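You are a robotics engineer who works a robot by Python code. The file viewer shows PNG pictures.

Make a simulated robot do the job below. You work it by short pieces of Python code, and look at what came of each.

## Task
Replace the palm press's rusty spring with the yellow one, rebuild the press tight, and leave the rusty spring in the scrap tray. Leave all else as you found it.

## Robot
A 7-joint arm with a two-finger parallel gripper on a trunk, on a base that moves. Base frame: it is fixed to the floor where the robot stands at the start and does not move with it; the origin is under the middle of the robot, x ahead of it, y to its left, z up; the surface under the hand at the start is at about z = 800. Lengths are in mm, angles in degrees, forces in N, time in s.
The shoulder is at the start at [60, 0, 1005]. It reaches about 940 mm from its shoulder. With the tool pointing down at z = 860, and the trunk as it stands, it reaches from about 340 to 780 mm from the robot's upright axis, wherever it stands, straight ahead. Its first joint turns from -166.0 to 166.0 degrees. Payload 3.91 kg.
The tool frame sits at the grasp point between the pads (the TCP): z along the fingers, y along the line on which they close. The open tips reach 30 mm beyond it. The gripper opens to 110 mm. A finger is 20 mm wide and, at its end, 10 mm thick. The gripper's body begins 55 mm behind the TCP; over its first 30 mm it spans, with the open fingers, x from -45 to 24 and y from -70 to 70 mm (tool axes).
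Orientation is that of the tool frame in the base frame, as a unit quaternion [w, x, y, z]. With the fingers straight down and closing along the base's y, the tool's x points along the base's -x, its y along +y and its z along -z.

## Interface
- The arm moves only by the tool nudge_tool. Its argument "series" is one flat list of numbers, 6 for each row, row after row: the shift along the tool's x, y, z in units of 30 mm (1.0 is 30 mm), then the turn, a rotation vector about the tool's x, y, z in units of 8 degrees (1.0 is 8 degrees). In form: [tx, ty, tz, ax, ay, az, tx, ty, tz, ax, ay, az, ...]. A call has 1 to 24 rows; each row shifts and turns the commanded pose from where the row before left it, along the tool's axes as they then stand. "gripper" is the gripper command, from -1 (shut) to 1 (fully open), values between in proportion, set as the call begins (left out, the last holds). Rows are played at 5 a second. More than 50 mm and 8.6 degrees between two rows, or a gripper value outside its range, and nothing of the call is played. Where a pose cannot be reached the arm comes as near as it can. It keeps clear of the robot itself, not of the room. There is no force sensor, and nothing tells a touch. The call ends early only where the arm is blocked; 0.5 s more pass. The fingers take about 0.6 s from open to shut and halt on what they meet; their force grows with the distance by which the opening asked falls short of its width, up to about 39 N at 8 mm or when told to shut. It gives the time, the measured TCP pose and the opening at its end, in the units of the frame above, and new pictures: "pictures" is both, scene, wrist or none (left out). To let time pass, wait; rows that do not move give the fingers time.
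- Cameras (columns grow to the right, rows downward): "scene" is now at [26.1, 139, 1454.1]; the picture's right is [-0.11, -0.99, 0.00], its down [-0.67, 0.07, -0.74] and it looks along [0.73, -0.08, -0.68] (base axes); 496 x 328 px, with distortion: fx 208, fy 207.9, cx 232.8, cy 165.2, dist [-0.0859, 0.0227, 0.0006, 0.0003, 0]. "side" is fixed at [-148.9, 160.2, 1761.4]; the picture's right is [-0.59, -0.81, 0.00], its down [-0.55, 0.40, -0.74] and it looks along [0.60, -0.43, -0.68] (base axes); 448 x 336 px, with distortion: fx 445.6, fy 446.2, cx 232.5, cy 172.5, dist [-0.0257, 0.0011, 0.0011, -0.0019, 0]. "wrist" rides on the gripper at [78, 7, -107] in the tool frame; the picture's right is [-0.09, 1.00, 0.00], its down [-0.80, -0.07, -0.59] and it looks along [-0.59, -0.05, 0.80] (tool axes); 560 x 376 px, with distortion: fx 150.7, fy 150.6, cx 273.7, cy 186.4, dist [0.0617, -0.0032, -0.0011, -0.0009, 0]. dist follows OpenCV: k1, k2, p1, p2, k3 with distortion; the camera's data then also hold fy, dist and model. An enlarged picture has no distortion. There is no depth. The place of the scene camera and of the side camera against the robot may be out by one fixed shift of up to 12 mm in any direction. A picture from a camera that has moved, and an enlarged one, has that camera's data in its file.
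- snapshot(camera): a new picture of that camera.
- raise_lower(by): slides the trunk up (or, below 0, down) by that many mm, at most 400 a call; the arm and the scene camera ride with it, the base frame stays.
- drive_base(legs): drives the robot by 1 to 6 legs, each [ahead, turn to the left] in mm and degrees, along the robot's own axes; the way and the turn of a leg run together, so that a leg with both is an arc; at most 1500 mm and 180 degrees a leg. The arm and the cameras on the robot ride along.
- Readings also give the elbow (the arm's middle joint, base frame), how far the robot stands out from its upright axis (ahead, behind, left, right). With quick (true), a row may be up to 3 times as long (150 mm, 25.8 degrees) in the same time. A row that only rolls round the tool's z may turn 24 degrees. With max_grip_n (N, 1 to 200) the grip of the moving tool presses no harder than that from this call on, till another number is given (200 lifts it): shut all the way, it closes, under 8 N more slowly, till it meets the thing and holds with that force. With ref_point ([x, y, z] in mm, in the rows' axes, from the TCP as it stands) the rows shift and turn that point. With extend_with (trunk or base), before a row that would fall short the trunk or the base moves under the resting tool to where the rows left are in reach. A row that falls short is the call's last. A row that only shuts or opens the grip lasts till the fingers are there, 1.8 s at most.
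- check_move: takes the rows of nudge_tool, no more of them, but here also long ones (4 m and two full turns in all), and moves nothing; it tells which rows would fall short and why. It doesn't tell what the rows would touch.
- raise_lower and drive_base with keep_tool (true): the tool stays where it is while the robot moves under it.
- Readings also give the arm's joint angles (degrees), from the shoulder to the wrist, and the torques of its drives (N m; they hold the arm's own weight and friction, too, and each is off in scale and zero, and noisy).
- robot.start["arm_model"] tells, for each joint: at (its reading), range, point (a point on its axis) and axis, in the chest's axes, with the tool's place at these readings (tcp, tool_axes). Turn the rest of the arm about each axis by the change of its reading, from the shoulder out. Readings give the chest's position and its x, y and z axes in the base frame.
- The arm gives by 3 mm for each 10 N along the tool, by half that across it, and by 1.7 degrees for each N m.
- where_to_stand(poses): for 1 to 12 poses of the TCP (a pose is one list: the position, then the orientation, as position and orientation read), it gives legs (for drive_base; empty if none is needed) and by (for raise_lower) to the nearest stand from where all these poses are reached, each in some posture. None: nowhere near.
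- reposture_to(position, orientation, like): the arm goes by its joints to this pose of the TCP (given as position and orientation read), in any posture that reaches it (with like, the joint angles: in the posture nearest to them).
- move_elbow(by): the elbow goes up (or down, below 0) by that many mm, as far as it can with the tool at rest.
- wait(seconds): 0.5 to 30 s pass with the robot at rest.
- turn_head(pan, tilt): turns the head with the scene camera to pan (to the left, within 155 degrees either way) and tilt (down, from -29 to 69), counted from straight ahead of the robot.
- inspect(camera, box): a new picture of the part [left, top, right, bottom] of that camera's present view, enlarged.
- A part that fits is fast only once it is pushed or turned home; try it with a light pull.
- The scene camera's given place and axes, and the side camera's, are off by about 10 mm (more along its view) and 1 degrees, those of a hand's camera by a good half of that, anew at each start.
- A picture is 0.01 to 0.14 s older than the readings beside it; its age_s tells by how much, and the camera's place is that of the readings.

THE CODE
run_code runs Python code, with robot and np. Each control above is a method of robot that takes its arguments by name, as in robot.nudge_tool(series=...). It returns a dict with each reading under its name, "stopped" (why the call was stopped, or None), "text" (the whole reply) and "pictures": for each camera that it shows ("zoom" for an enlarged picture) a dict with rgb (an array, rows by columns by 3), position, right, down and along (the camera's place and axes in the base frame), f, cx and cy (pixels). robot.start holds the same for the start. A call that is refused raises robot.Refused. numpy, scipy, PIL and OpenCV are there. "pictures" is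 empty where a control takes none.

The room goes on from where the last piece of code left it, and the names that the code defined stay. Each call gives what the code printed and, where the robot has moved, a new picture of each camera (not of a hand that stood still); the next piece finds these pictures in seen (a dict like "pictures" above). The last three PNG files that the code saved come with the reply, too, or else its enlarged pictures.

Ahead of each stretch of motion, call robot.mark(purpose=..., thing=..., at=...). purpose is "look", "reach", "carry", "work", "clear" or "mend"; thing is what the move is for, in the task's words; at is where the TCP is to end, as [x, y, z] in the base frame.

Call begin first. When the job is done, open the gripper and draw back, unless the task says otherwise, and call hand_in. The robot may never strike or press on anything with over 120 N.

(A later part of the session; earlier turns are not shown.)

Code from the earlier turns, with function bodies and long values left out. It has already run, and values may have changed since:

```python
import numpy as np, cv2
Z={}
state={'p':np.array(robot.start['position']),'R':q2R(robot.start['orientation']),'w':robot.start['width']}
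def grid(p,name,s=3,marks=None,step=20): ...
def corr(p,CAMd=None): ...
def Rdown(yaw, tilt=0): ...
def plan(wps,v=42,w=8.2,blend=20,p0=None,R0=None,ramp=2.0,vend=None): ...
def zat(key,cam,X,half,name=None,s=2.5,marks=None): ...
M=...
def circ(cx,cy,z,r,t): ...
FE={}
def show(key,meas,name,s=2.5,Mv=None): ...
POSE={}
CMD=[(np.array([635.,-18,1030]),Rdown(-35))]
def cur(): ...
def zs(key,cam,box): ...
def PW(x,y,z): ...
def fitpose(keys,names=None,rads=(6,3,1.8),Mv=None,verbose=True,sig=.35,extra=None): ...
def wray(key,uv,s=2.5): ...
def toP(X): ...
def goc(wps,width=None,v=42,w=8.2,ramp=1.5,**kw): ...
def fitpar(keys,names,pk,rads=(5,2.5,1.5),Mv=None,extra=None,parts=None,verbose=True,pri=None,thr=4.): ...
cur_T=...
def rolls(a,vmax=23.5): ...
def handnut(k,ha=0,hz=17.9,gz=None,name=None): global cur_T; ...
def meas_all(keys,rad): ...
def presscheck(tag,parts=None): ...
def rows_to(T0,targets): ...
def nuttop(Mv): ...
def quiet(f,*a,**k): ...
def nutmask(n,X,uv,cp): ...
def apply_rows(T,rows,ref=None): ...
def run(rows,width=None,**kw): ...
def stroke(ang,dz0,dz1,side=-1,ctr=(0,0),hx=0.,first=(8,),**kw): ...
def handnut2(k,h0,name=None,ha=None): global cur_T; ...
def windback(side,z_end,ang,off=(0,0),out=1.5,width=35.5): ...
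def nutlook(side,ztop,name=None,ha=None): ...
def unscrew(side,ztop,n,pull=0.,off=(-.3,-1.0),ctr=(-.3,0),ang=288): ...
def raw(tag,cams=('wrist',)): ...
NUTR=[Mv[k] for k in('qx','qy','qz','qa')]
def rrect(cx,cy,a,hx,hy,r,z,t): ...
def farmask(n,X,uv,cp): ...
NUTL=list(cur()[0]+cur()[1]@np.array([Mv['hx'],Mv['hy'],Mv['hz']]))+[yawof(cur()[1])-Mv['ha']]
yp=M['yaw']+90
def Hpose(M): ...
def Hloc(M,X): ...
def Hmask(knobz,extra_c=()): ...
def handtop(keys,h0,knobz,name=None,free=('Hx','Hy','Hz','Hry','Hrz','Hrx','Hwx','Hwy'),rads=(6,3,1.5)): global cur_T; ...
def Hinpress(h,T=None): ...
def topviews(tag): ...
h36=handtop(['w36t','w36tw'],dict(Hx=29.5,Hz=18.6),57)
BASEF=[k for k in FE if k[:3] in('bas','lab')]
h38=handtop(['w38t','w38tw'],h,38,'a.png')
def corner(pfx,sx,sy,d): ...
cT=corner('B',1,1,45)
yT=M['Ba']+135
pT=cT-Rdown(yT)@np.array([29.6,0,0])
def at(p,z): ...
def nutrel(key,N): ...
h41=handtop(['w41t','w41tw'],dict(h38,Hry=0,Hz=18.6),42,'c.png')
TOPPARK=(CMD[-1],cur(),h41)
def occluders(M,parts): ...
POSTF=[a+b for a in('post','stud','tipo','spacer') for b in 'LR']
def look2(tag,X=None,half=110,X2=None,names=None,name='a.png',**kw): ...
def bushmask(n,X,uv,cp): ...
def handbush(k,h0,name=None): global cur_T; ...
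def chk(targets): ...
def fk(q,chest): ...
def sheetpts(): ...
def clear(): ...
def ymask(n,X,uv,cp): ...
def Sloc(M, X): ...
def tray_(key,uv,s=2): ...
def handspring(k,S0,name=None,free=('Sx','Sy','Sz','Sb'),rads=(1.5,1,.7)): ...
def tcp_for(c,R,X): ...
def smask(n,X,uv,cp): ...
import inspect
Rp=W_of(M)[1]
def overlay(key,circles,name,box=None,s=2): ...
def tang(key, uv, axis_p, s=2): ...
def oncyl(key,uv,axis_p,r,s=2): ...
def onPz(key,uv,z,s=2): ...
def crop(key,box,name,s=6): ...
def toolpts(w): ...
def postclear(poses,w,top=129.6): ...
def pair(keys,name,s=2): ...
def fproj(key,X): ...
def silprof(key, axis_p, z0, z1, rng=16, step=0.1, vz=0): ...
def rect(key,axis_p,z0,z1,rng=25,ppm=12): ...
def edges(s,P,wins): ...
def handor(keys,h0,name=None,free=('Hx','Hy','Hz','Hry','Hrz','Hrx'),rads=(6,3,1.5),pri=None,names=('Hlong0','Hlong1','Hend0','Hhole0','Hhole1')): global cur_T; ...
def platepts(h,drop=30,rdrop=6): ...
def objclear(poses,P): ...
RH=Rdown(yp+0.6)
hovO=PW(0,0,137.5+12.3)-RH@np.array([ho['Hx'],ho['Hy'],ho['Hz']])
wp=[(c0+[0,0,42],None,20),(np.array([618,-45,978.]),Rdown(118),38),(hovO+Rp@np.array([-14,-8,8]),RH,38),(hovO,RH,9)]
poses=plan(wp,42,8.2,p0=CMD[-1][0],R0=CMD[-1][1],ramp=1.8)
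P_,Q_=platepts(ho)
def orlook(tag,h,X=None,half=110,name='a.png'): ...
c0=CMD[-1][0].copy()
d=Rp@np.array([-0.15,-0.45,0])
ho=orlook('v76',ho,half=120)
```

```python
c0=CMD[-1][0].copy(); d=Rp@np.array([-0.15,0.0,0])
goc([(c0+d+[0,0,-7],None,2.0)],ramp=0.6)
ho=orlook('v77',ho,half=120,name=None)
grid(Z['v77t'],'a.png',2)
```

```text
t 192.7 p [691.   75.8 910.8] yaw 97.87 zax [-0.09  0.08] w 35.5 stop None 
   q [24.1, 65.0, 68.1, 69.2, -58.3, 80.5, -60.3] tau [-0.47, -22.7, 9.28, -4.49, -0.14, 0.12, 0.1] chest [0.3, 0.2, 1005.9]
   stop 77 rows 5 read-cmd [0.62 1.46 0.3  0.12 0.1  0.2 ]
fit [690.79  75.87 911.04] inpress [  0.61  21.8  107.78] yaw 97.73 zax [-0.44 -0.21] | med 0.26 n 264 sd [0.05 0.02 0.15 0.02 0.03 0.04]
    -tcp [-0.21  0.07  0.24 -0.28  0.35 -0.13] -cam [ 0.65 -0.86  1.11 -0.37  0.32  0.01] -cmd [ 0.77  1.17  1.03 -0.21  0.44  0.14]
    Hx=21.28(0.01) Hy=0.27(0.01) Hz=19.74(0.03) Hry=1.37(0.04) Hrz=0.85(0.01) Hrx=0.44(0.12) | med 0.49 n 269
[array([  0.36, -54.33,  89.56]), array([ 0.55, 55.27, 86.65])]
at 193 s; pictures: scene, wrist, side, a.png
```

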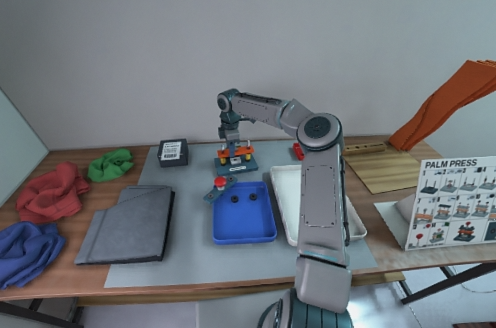

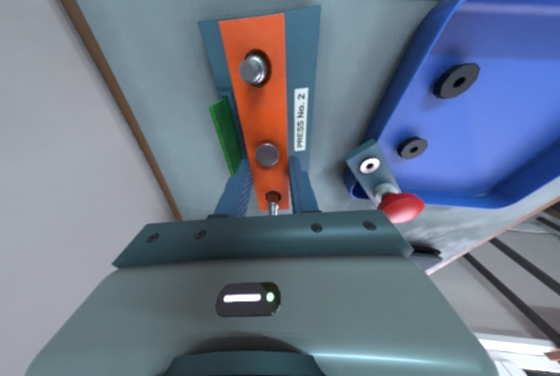

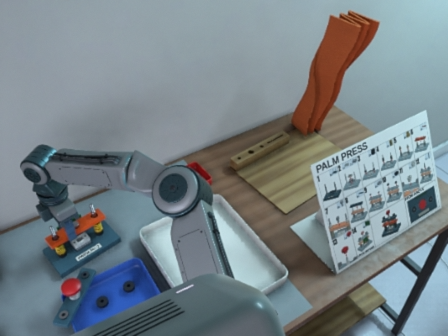

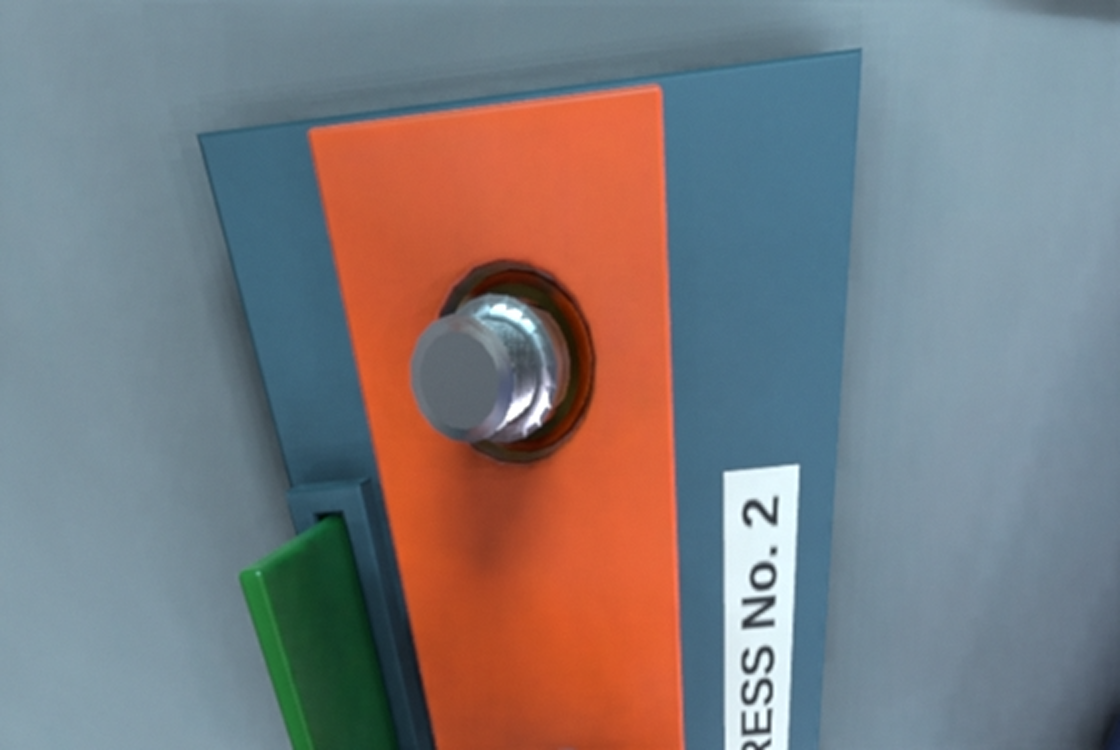

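```python
c0=CMD[-1][0].copy(); d=Rp@np.array([-0.3,-0.3,0])
goc([(c0+d+[0,0,-9.0],None,3.5)],ramp=0.8)
ho=orlook('v78',ho,half=120,name=None)
grid(Z['v78t'],'a.png',2)
zat('v78p','wrist',np.array([535,128,850.]),75,'b.png',2)
zat('v78s','scene',np.array([535,128,850.]),36,'c.png',2)
print(TOPPARK,cT,pT,yT,h36,h38,h41)
```

```text
t 193.6 p [688.   76.1 902.6] yaw 97.87 zax [0.16 0.01] w 35.5 stop None 
   q [24.3, 65.3, 67.6, 70.1, -58.7, 79.4, -59.9] tau [-0.56, -20.39, 7.86, -4.27, -0.05, 0.33, 0.02] chest [0.1, 0.2, 1005.9]
   stop 78 rows 4 read-cmd [-0.94  2.16  1.66 -0.02 -0.12  0.16]
fit [688.9   76.2  902.32] inpress [-1.22 22.36 99.06] yaw 97.66 zax [ 0.22 -0.53] | med 0.31 n 259 sd [0.04 0.03 0.13 0.02 0.03 0.03]
    -tcp [ 0.9   0.1  -0.28 -0.54 -0.06 -0.2 ] -cam [-0.59 -0.96 -0.52 -0.49 -0.15  0.02] -cmd [-0.85  1.83  1.31 -0.53 -0.22  0.06]
    Hx=21.31(0.01) Hy=0.24(0.01) Hz=19.78(0.03) Hry=1.37(0.04) Hrz=0.84(0.01) Hrx=0.48(0.12) | med 0.51 n 259
[array([ -1.34, -53.92,  81.32]), array([-0.98, 55.66, 77.66])]
((array([511.17010938, 148.44569609, 864.9       ]), array([[ 0.67640869, -0.7365265 , -0.        ],
       [-0.7365265 , -0.67640869,  0.        ],
       [ 0.        ,  0.        , -1.        ]])), (array([511.23063338, 149.58937238, 864.92173946]), array([[ 0.67919489, -0.73395732,  0.0009786 ],
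       [-0.73395051, -0.6791934 , -0.00360197],
       [ 0.00330834,  0.0017282 , -0.99999303]])), {'Hx': 32.90545491822771, 'Hy': -5.014034999738707, 'Hz': -21.216880623054685, 'Hrx': 0.10255854643436214, 'Hry': -26.49167756143304, 'Hrz': 4.397119705400451, 'Hwx': -0.08343691876490035, 'Hwy': 1.1810183582919762}) [531.19180652 126.64451164   0.        ] [511.17010938 148.44569609   0.        ] 132.5636386319885 {'Hx': 29.70122133706536, 'Hy': -0.6806549107391405, 'Hz': 17.664279142628025, 'Hrx': -0.011606152092386857, 'Hry': -0.31903463049706965, 'Hrz': 0.49622949351497275, 'Hwx': -0.32544609375011213, 'Hwy': 0.18417058828896937} {'Hx': 29.485089206826434, 'Hy': -0.18121021412529856, 'Hz': 19.182851853284532, 'Hrx': 0.10502583273423421, 'Hry': 1.5429198135497917, 'Hrz': 0.14539872863530268, 'Hwx': 0.087091699461026, 'Hwy': 0.19263998612888963} {'Hx': 32.90545491822771, 'Hy': -5.014034999738707, 'Hz': -21.216880623054685, 'Hrx': 0.10255854643436214, 'Hry': -26.49167756143304, 'Hrz': 4.397119705400451, 'Hwx': -0.08343691876490035, 'Hwy': 1.1810183582919762}
at 194 s; pictures: scene, wrist, side, a.png, b.png, c.png
```

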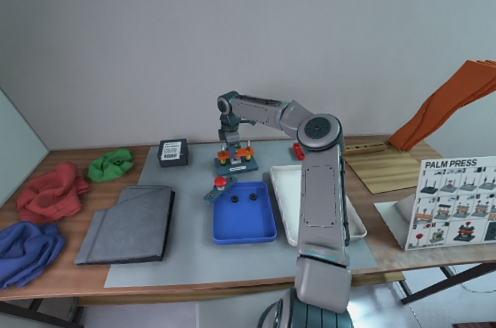

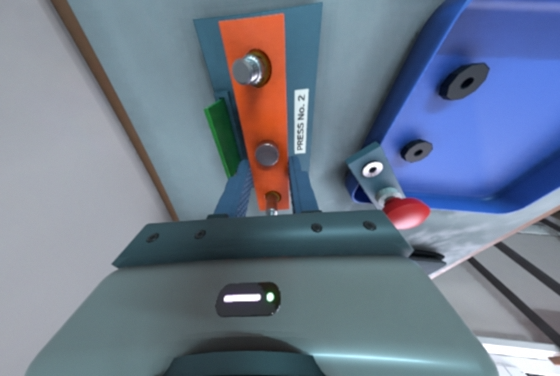

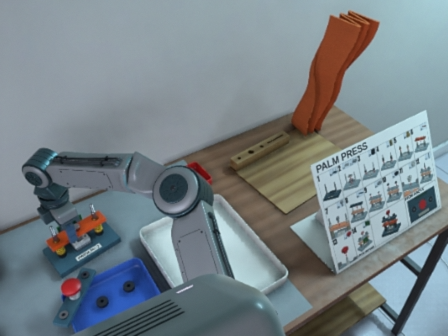

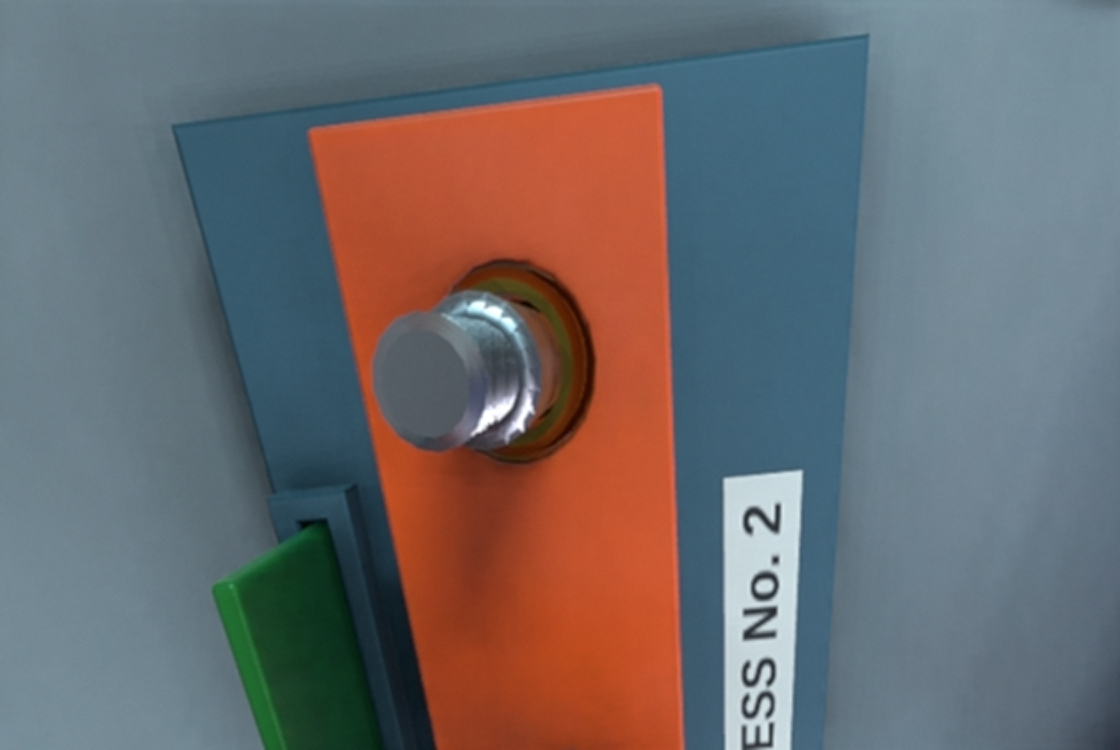

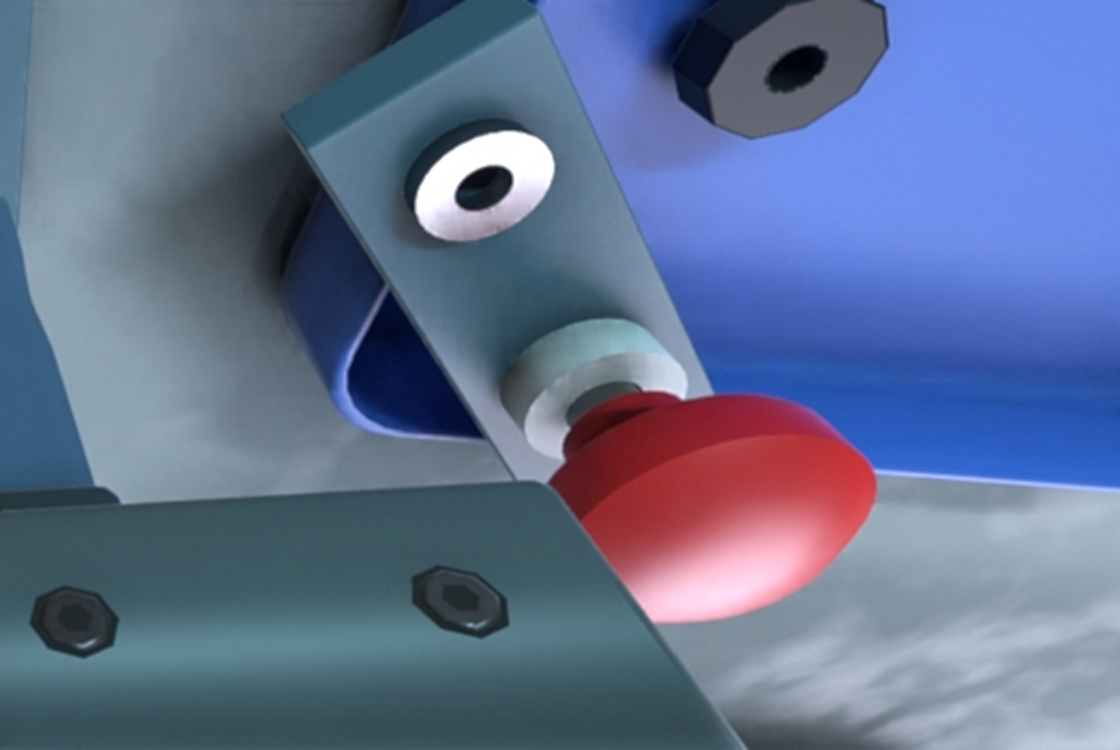

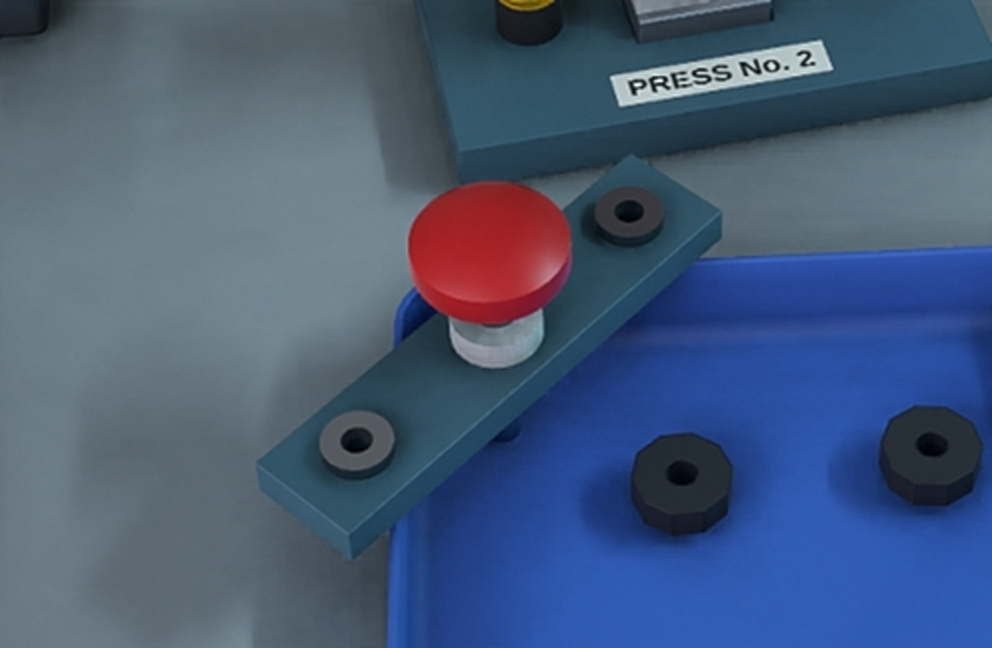

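```python
def fray(key,uv,s=2):
    c=corr(Z[key]); u=(uv[0]+.5)/s-.5; v=(uv[1]+.5)/s-.5; d=c['along']+c['right']*(u-c['cx'])/c['f']+c['down']*(v-c['cy'])/c['f']; return c['position'],d/np.linalg.norm(d)
def hitz(r,z): return r[0]+r[1]*(z-r[0][2])/r[1][2]
zt=846.1
wR=hitz(fray('v78s',(629,210.5)),zt+4.3); wL=hitz(fray('v78s',(357,439)),zt+4.3)
print(wR.round(1),wL.round(1),np.linalg.norm(wR-wL).round(1),((wR+wL)/2).round(1),np.degrees(np.arctan2(*(wL-wR)[[1,0]])).round(2))
cs=[hitz(fray('v78s',uv),zt) for uv in[(633,153.5),(722,209),(351,533),(256,462)]]; print(np.round(cs,1),np.mean(cs,0).round(1))
a_=(cs[2]+cs[3])/2-(cs[0]+cs[1])/2; print(np.degrees(np.arctan2(a_[1],a_[0])),np.linalg.norm(a_))
print('wrist: washer',hitz(wray('v78p',(484,187),2),zt+4.3).round(1),'corners',hitz(wray('v78p',(308,152),2),zt).round(1),hitz(wray('v78p',(538,12),2),zt).round(1),'edge',hitz(wray('v78p',(714,390),2),zt).round(1),hitz(wray('v78p',(590,130),2),zt).round(1))
print('nuts scene',hitz(fray('v78s',(682,473)),816.5).round(1),hitz(fray('v78s',(932,443.5)),816.5).round(1),'wrist',hitz(wray('v78p',(796,69),2),816.5).round(1))
print('rim scene',[hitz(fray('v78s',uv),833.7).round(1) for uv in[(392,520),(389,640),(800,254),(980,248),(396,320),(415,290)]])
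print(NUTR,NUTL)
```

```text
[571.6  87.3 850.4] [497.6 167.9 850.4] 109.4 [534.6 127.6 850.4] 132.54
[[598.3  83.4 846.1]
 [573.   60.1 846.1]
 [470.3 170.7 846.1]
 [496.5 195.2 846.1]] [534.5 127.4 846.1]
132.59983914072188 151.0983106892805
wrist: washer [570.2  88.2 850.4] corners [597.3  85.6 846.1] [571.7  61.3 846.1] edge [507.2 131.4 846.1] [555.1  79.8 846.1]
nuts scene [502.2  80.2 816.5] [504.3   9.2 816.5] wrist [500.5  81.3 816.5]
rim scene [array([482.6, 160.5, 833.7]), array([444.7, 162.8, 833.7]), array([564. ,  38.2, 833.7]), array([560.2, -14.3, 833.7]), array([552.6, 156.4, 833.7]), array([563.3, 150.4, 833.7])]
[500.2346944851187, 7.503766733176235, 817.0360522181694, 9.21725641906886] [497.78380004669435, 80.16723649589501, 815.9590153973335, 126.91211220219428]
at 194 s; pictures: none, as the robot has not moved
```

```python
cT2=np.array([534.0,128.0]); yT2=132.5; RT=Rdown(yT2)
gT=np.r_[cT2+29.6*np.array([np.cos(np.radians(yT2)),np.sin(np.radians(yT2))]),867.8]
wp=[(PW(0,21,128),RH,22),(PW(-45,25,160),Rdown(103),35),(at(gT,948)+[8,-4,0],RT,42),(at(gT,925),RT,25),(at(gT,878),RT,22),(gT,RT,7)]
poses=plan(wp,42,8.2,p0=CMD[-1][0],R0=CMD[-1][1],ramp=1.5); print(len(poses),postclear(poses,49))
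def knobclear(poses,w,c,z0,z1,r=21.8):
    TP=toolpts(w); out=[]
    for p,R in poses:
        X=TP@R.T+p; dr=np.maximum(np.hypot(X[:,0]-c[0],X[:,1]-c[1])-r,0); dz=np.maximum(np.maximum(X[:,2]-z1,z0-X[:,2]),0); out.append(round(float(np.hypot(dr,dz).min()),1))
    return out
print(knobclear(poses,49,cT2,880,903.5))
robot.mark(purpose='clear',thing='orange plate',at=[float(x) for x in wp[1][0]])
state['held']=[]; state['parts']={'or'}
run([[0]*6,[0]*6],width=49)
robot.mark(purpose='reach',thing='top plate',at=[float(x) for x in gT])
goc(wp,ramp=1.5)
topviews('v80t'); zs('v80l','wrist',[225,150,325,217])
h0=dict(Hx=29.6,Hy=0.,Hz=20.6,Hrx=0.,Hry=0.,Hrz=0.,Hwx=0.,Hwy=0.)
ht=handtop(['v80t','v80tw','v80l'],h0,57.2,'a.png',free=('Hx','Hy','Hz','Hrz','Hwx','Hwy'),rads=(14,6,3,1.5))
grid(Z['v80l'],'b.png',2)
zat('v80s','scene',PW(0,0,70),30,'c.png',2)
```

```text
13 [(26.5, 878), (25.1, 897), (14.7, 917), (15.2, 930), (32.3, 928), (67.4, 924), (108.3, 920), (123.8, 906), (111.7, 885), (99.9, 864), (93.1, 848), (90.7, 840), (90.1, 838)]
[85.2, 94.3, 83.9, 66.8, 37.9, 20.7, 16.1, 5.6, 8.1, 8.4, 8.4, 8.4, 8.4]
t 194.4 p [687.1  77.5 901.7] yaw 97.87 zax [ 0. -0.] w 49.3 stop None 
   q [24.4, 65.3, 67.6, 70.4, -58.7, 79.2, -59.7] tau [-0.36, -21.56, 8.67, -4.65, -0.07, 0.17, 0.05] chest [0.1, 0.1, 1005.9]
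   stop 79 rows 2 read-cmd [-2.07  2.32  0.12 -0.01 -0.05  0.2 ]
t 197.5 p [512.9 151.3 869.3] yaw 132.72 zax [-0.3  -0.12] w 49.3 stop None 
   q [31.9, 59.9, 76.0, 109.4, -64.2, 68.9, -64.0] tau [-0.04, -16.41, 9.45, -3.45, -0.08, 0.04, 0.15] chest [-0.6, -0.1, 1004.3]
   stop 80 rows 13 read-cmd [-1.38  1.96  1.71 -0.14  0.27  0.15]
    Hx=29.74(0.04) Hy=1.17(0.04) Hz=22.09(0.05) Hrz=-0.43(0.04) Hwx=-0.39(0.04) Hwy=0.43(0.01) | med 0.39 n 195
at 197 s; pictures: scene, wrist, side, a.png, b.png, c.png
```

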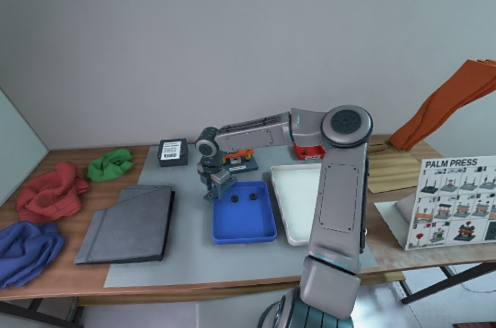

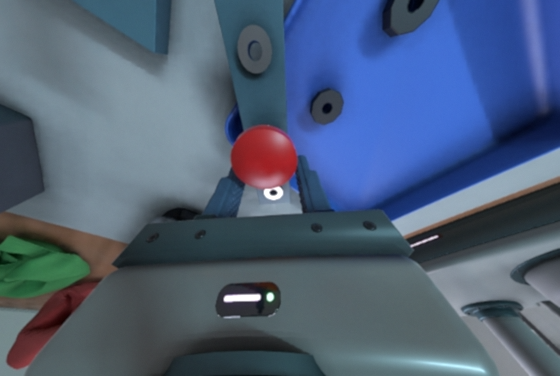

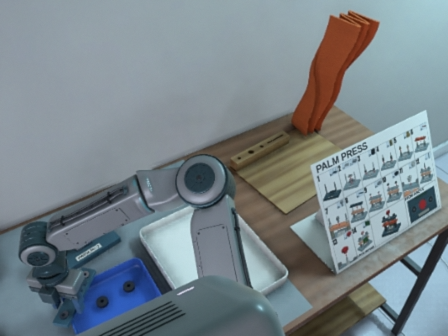

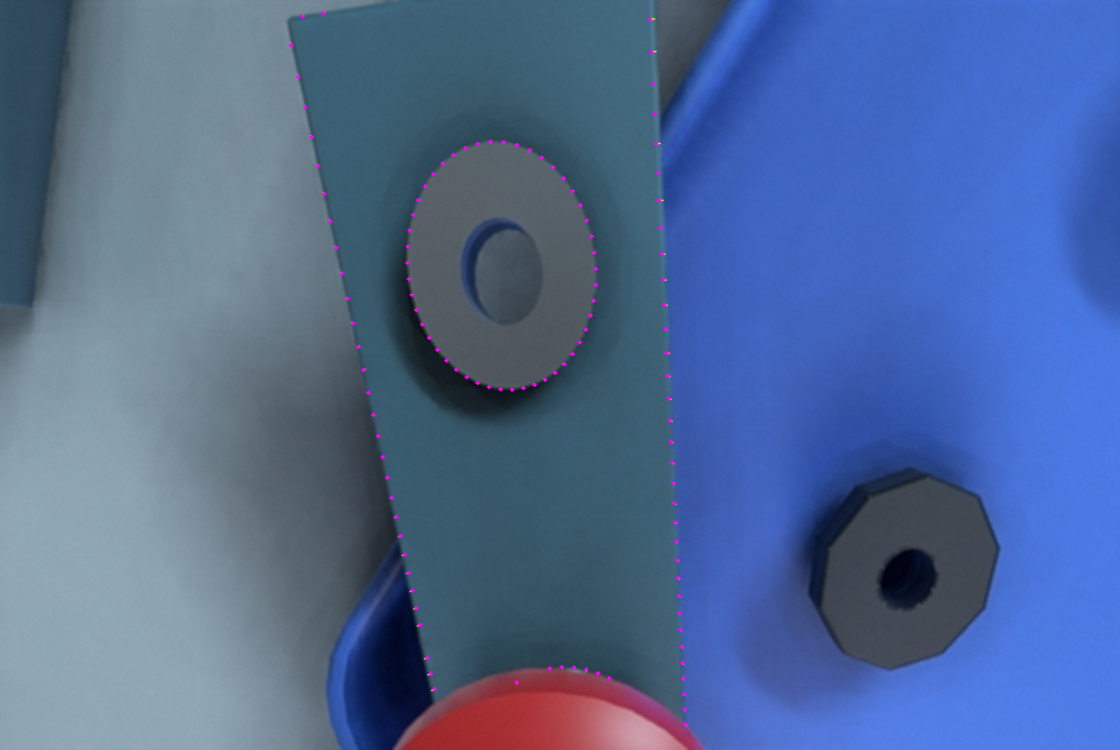

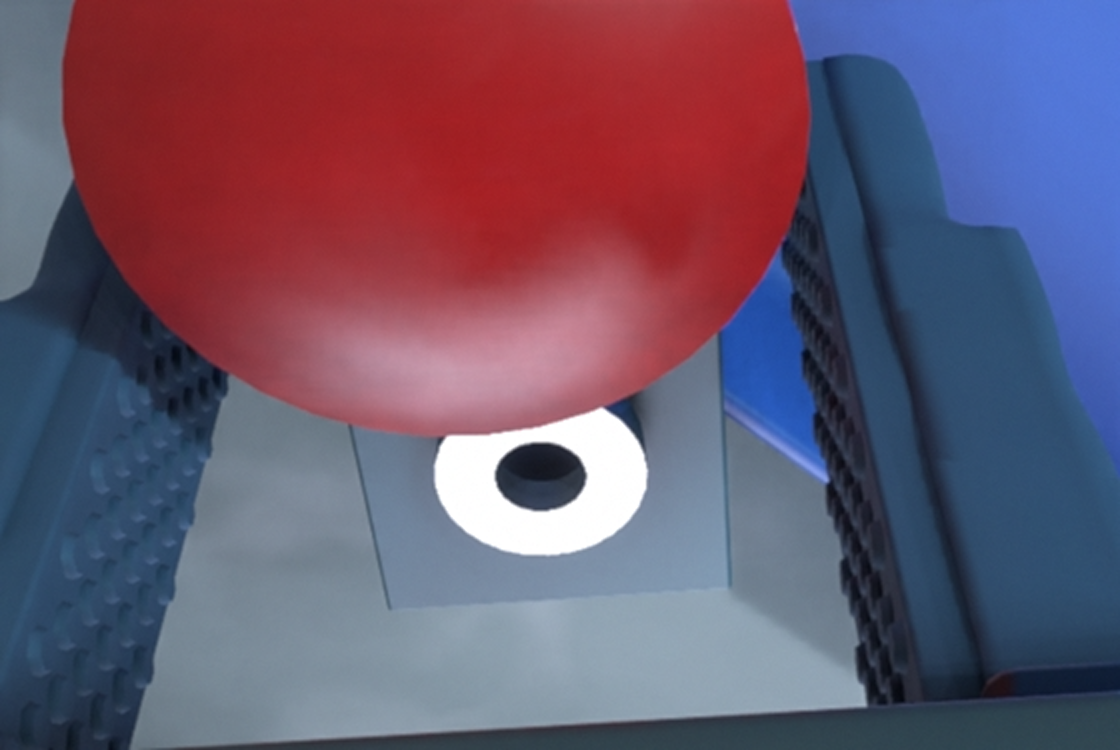

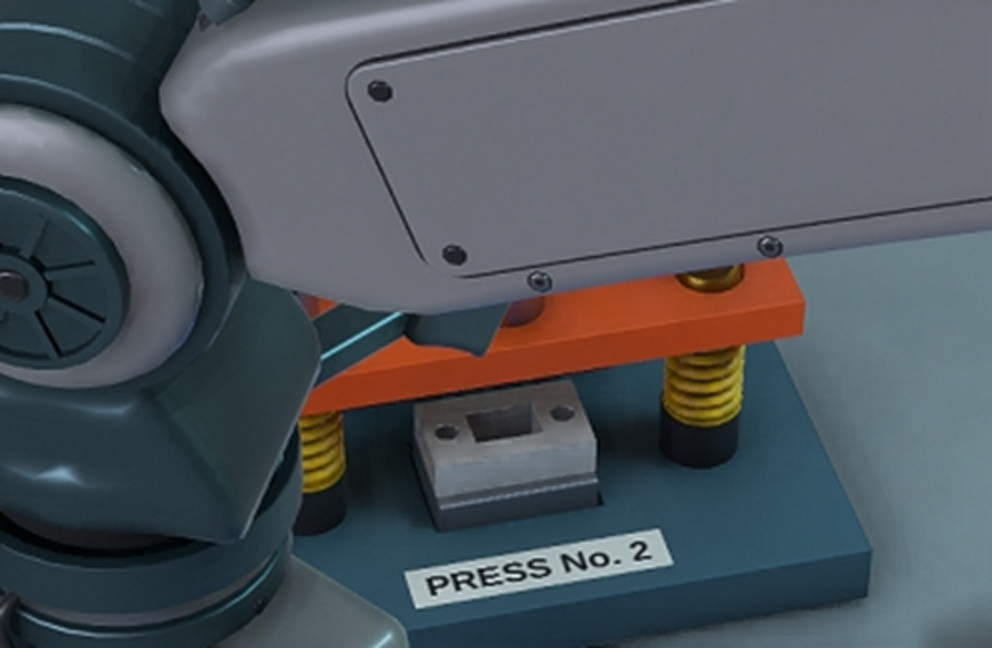

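```python
run([[0,1.3/30,1.6/30,0,0,-0.7/8]])
run([[0]*6],width=0,max_grip_n=200)
topviews('v82t'); zs('v82l','wrist',[225,150,325,217])
ht=handtop(['v82t','v82tw','v82l'],dict(ht,Hy=.2,Hz=20.5,Hrz=.3),57.2,'a.png',free=('Hx','Hy','Hz','Hrz','Hwx','Hwy'),rads=(6,3,1.5))
print(state['w'])
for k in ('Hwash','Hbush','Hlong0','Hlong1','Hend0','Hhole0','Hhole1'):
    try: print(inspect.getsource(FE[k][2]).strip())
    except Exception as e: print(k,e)
```

```text
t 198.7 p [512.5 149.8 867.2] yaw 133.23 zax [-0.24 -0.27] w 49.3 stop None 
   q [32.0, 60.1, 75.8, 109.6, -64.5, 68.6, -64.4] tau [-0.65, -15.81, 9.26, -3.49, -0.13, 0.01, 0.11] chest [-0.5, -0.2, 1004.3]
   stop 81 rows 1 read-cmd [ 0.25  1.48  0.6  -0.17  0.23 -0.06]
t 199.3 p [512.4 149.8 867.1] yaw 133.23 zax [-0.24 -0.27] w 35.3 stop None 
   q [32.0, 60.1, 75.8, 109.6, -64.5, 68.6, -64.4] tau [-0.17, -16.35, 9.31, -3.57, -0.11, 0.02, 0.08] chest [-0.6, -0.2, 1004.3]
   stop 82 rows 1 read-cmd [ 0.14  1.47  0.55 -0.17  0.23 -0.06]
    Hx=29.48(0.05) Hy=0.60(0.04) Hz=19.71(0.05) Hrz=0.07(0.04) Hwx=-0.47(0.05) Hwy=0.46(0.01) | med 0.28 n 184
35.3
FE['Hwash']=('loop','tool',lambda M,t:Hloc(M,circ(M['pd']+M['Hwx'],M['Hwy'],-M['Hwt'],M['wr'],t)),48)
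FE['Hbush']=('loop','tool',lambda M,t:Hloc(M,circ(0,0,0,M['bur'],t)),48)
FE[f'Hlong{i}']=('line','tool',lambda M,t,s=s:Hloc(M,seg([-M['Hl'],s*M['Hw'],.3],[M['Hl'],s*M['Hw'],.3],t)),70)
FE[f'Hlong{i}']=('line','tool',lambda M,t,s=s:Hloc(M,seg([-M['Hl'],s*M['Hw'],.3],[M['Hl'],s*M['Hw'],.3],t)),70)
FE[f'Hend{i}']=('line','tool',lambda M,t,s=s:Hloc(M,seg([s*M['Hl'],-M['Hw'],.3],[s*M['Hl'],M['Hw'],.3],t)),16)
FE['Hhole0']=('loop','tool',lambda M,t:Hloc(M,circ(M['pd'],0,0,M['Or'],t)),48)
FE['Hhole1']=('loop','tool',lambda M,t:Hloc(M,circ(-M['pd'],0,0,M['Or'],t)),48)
at 199 s; pictures: scene, wrist, side, a.png
```

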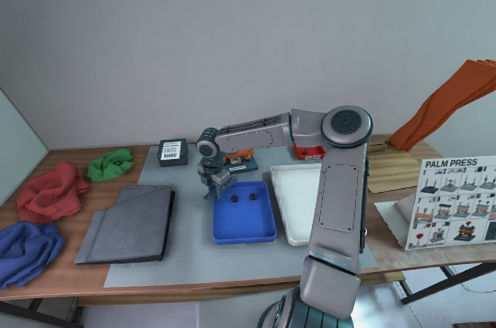

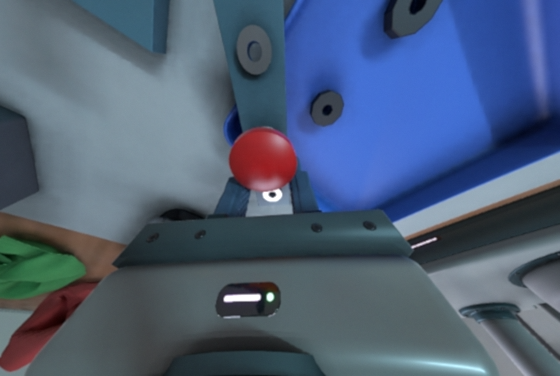

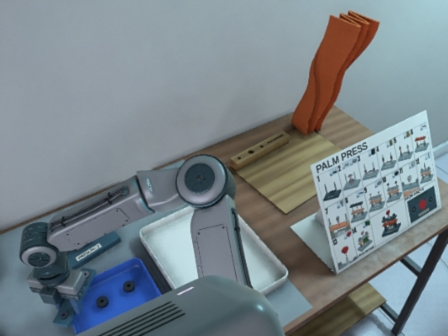

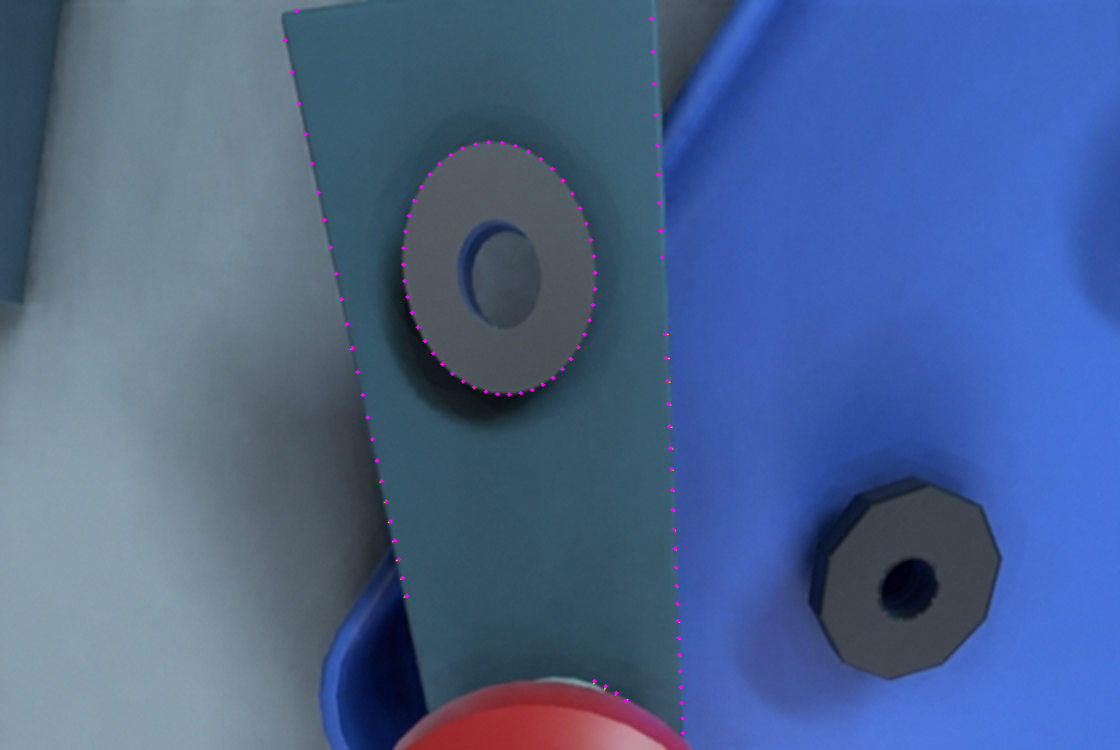

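```python
zat('v82nL','wrist',np.array([501,81,816.]),45); zat('v82nR','wrist',np.array([503,10,816.]),60); raw('r82')
state['held']=[((-47,106),(-18.5,18.5),(18.5,33)),((6,53),(-23,23),(-39,-25)),((15,44),(-14,14),(-26,20)),((73,96),(-11,11),(14,20)),((-37,-14),(-11,11),(14,20))]
RH=Rdown(yp)
hovT=PW(0,0,136.5+12.4)-RH@np.array([ht['Hx'],ht['Hy'],ht['Hz']])
c0=CMD[-1][0].copy()
wp=[(c0+[0,0,45],None,18),(np.array([575,128,978.]),Rdown(118),32),(hovT+Rp@np.array([-16,6,8]),RH,32),(hovT,RH,8)]
poses=plan(wp,42,8.2,p0=CMD[-1][0],R0=CMD[-1][1],ramp=2.2); P_,Q_=platepts(ht,33,7); print(len(poses),objclear(poses,np.vstack([P_,Q_])))
print([ (Q_[-1]@R.T+p).round(0).tolist() for p,R in poses])
robot.mark(purpose='carry',thing='top plate',at=[float(x) for x in hovT+[0,0,102.4-136.5]])
goc(wp,ramp=2.2)
def toplook(tag,h,X=None,half=120,name='a.png',free=('Hx','Hy','Hz','Hrz','Hwx','Hwy')):
    topviews(tag+'t'); zs(tag+'l','wrist',[225,150,325,217])
    zat(tag,'wrist',PW(0,-30,60) if X is None else X,half)
    me=fitpose([tag,tag+'t',tag+'l'],names=BASEF+POSTF)
    if name: show(tag,me[tag],'c.png',2)
    h=handtop([tag+'t',tag+'tw',tag+'l'],h,57.2,None,free=free,rads=(4,2,1.5)); print(Hinpress(h))
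    if name: grid(Z[tag+'tw'],'a.png',2); grid(Z[tag+'l'],'b.png',2)
    return h
ht=toplook('v83',ht)
```

```text
14 [80.8, 80.8, 80.4, 82.7, 77.0, 74.3, 66.0, 44.4, 23.3, 14.4, 12.7, 9.8, 7.8, 7.0]
[[540.0, 126.0, 806.0], [540.0, 126.0, 816.0], [540.0, 126.0, 833.0], [547.0, 122.0, 852.0], [562.0, 115.0, 873.0], [580.0, 106.0, 894.0], [600.0, 96.0, 908.0], [623.0, 84.0, 914.0], [648.0, 71.0, 914.0], [670.0, 60.0, 914.0], [684.0, 53.0, 913.0], [692.0, 51.0, 910.0], [696.0, 50.0, 908.0], [698.0, 49.0, 907.0]]
t 202.6 p [687.1  83.  972.2] yaw 97.38 zax [0.24 0.1 ] w 35.3 stop None 
   q [22.7, 60.6, 69.7, 65.5, -55.0, 85.7, -61.4] tau [-0.43, -22.71, 9.08, -5.79, -0.21, 0.15, 0.1] chest [1.0, 1.2, 1004.6]
   stop 83 rows 14 read-cmd [-2.29  0.91 -0.04  0.11 -0.19  0.39]
fit [687.96  83.84 973.49] inpress [ -1.23  30.06 170.23] yaw 97.27 zax [ 0.18 -0.05] | med 0.24 n 138 sd [0.34 0.34 0.47 0.12 0.12 0.06]
    -tcp [ 0.86  0.84  1.29 -0.15  0.05 -0.12] -cam [ 0.09 -2.16  1.92 -0.19 -0.04 -0.13] -cmd [-1.88  0.35  1.62 -0.05 -0.18  0.27]
    Hx=29.40(0.05) Hy=-0.08(0.03) Hz=20.12(0.05) Hrz=0.82(0.03) Hwx=-0.34(0.05) Hwy=0.35(0.01) | med 0.21 n 190
[array([ -1.48, -54.19, 150.22]), array([ -0.41,  55.45, 150.08])]
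at 203 s; pictures: scene, wrist, side, c.png, a.png, b.png
```

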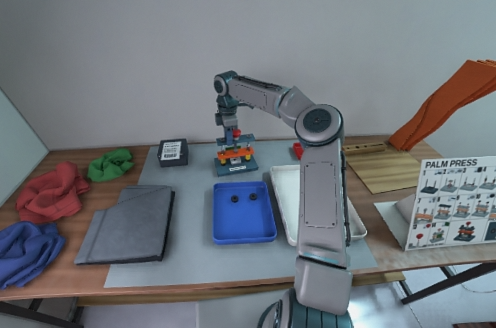

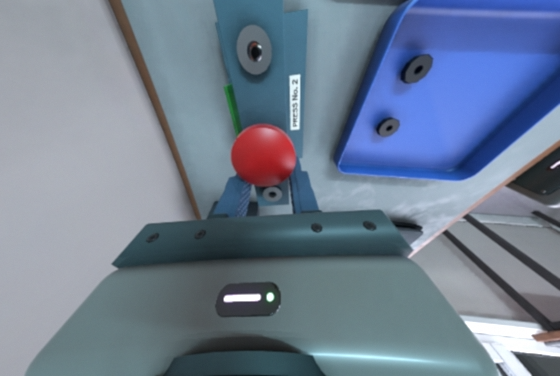

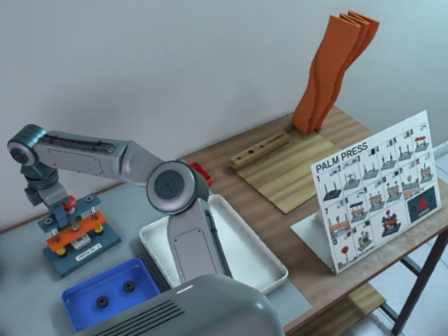

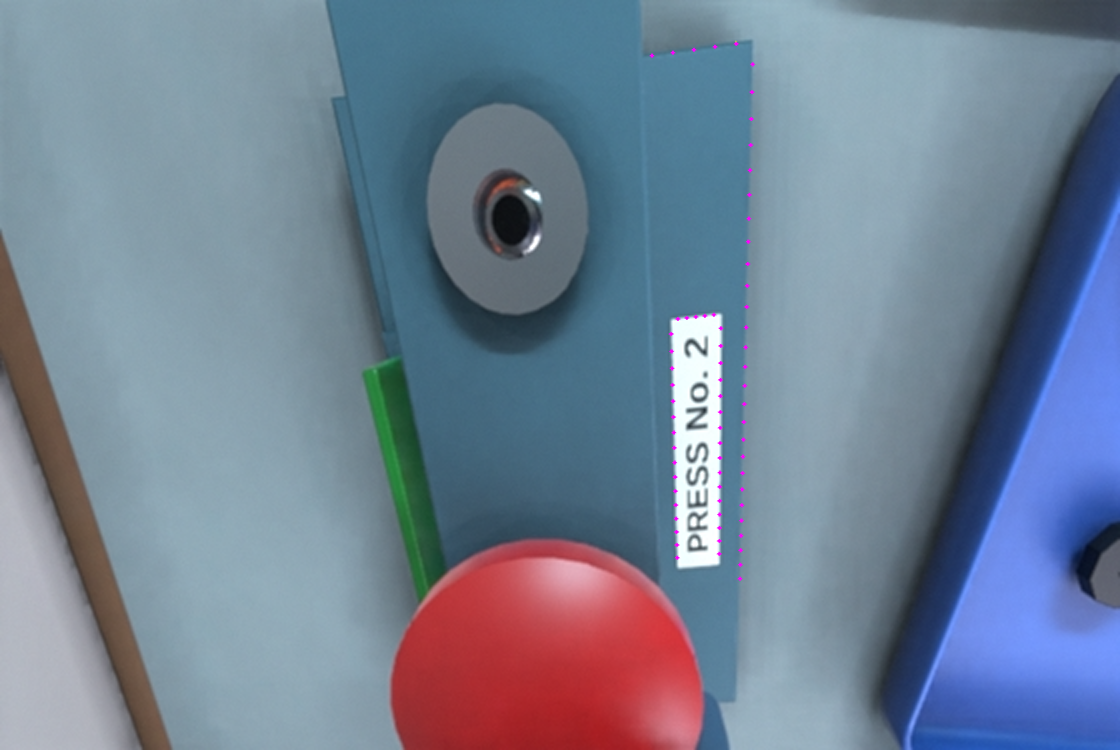

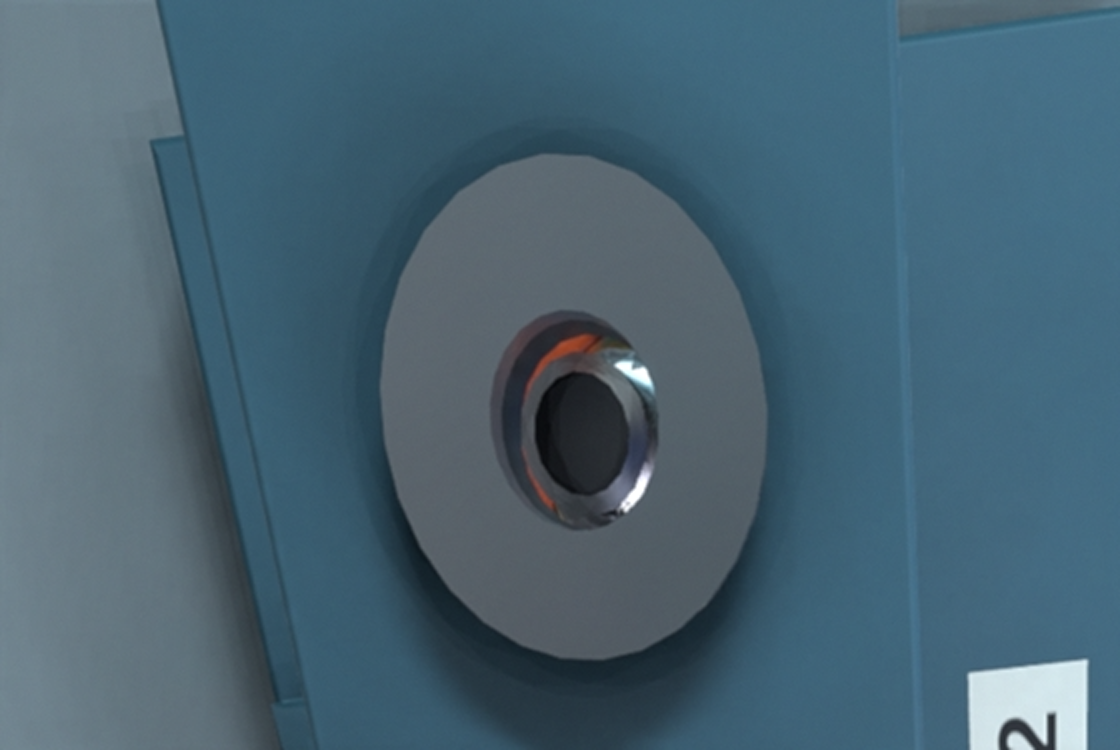

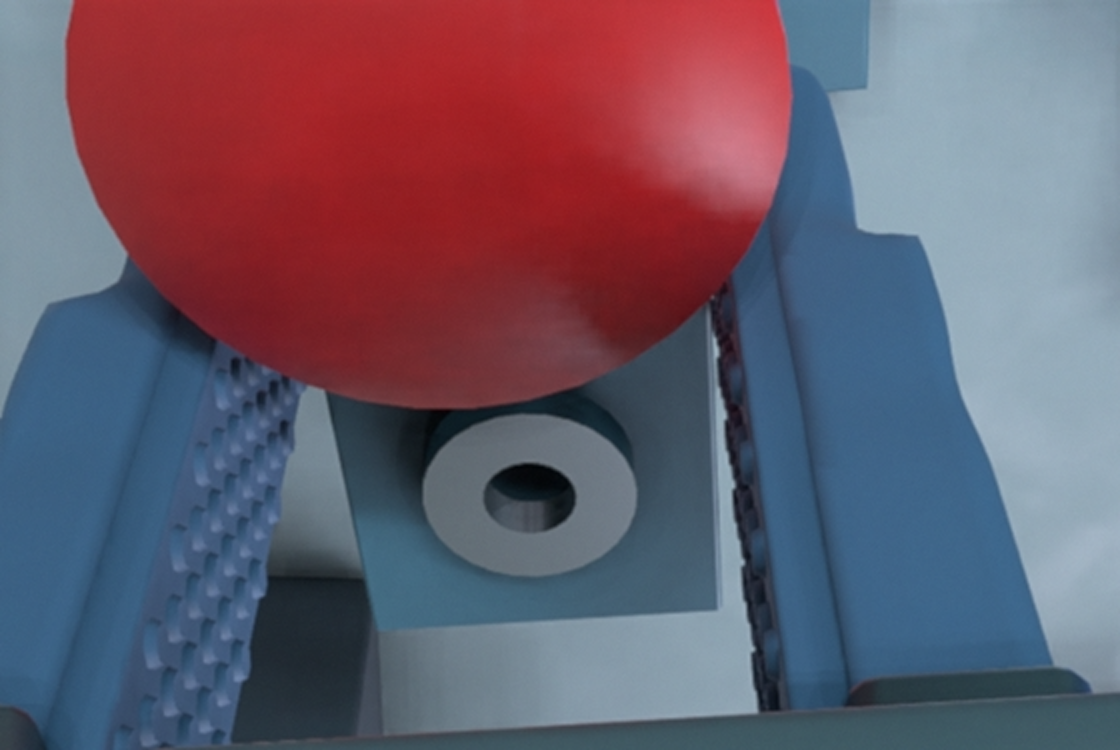

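```python
M.update(HLx=0.,HLy=0.,wbr=4.3,phr=4.5,Hpx=0.,Hpy=0.,sx=0.,sy=0.)
FE['HwashL']=('loop','tool',lambda M,t:Hloc(M,circ(-M['pd']+M['HLx'],M['HLy'],-M['Hwt'],M['wr'],t)),48)
FE['HwbL']=('loop','tool',lambda M,t:Hloc(M,circ(-M['pd']+M['HLx'],M['HLy'],-M['Hwt'],M['wbr'],t)),32)
FE['HwbR']=('loop','tool',lambda M,t:Hloc(M,circ(M['pd']+M['Hwx'],M['Hwy'],-M['Hwt'],M['wbr'],t)),32)
print(FE['tipoR'][:2],FE['tipoR'][3]); 
print([k for k in Z if k.startswith(('w36','w37','w38','w39'))])
def handtop2(keys,h0,knobz=57.2,name=None,free=('Hx','Hy','Hz','Hrz','Hry','Hwx','Hwy','HLx','HLy'),rads=(3,2,1.2),names=('Hlong0','Hlong1','Hend0','Hend1','Hwash','HwashL','HwbL','HwbR'),pri=None):
    global cur_T
    cur_T=[POSE[Z[keys[0]]['stop']],h0['Hx'],h0['Hz']]
    Mv,me=fitpar(keys,list(names),list(free),Mv=dict(M,**h0,thz=0.),parts={'nospringL','nospringR'},extra=Hmask(knobz),pri=pri or {'Hwx':(0,1),'Hwy':(0,1),'HLx':(0,1),'HLy':(0,1)},rads=rads,thr=2.5)
    if name:
        for k,n in zip(keys[1:],('a.png','b.png')): show(k,me[k],n,2,Mv)
        show(keys[0],me[keys[0]],'c.png',2,Mv)
    return {k:Mv[k] for k in('Hx','Hy','Hz','Hrx','Hry','Hrz','Hwx','Hwy','HLx','HLy')}
def washP(h,T=None):
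    T=T or cur(); X=Hloc(h,np.array([[M['pd']+h['Hwx'],h['Hwy'],-4.3],[-M['pd']+h['HLx'],h['HLy'],-4.3]])); return toP(X@T[1].T+T[0]).round(2).tolist()
ht2=handtop2(['v83t','v83tw','v83l'],dict(ht,HLx=0.,HLy=0.),name=1); print(Hinpress(ht2),washP(ht2))
ks=[k for k in('w38t','w38tw','w38l') if k in Z]
h38b=handtop2(ks,dict(h38,HLx=0.,HLy=0.,Hry=0.,Hrx=0.,Hz=18.),rads=(6,3,2,1.2),names=('Hlong0','Hlong1','Hend0','Hend1','Hwash','HwashL')); print(Hinpress(h38b,POSE[38]),washP(h38b,POSE[38]))
```

```text
('loop', 'press') 32
['w36', 'w36t', 'w36tb', 'w36tw', 'w37', 'w37t', 'w37tb', 'w37tw', 'w38', 'w38t', 'w38tb', 'w38tw', 'w38l', 'w39t', 'w39tb', 'w39tw', 'w39n']
    Hx=29.41(0.06) Hy=-0.06(0.04) Hz=19.93(0.23) Hrz=0.80(0.05) Hry=-0.15(0.23) Hwx=-0.35(0.07) Hwy=0.36(0.01) HLx=0.00(1.00) HLy=0.00(1.00) | med 0.25 n 248
[array([ -1.48, -54.19, 150.27]), array([ -0.46,  55.44, 150.42])] [[-1.85, -53.85, 154.57], [-0.47, 55.44, 154.72]]
    Hx=29.45(0.99) Hy=-0.17(0.04) Hz=18.69(0.23) Hrz=0.11(0.05) Hry=1.10(0.24) Hwx=0.08(0.99) Hwy=0.24(0.01) HLx=0.00(1.00) HLy=0.00(1.00) | med 0.20 n 184
[array([  0.41, -54.52, 159.4 ]), array([  0.22,  55.1 , 156.97])] [[0.17, -54.51, 163.7], [0.23, 55.19, 161.27]]
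at 203 s; pictures: a.png, b.png, c.png
```

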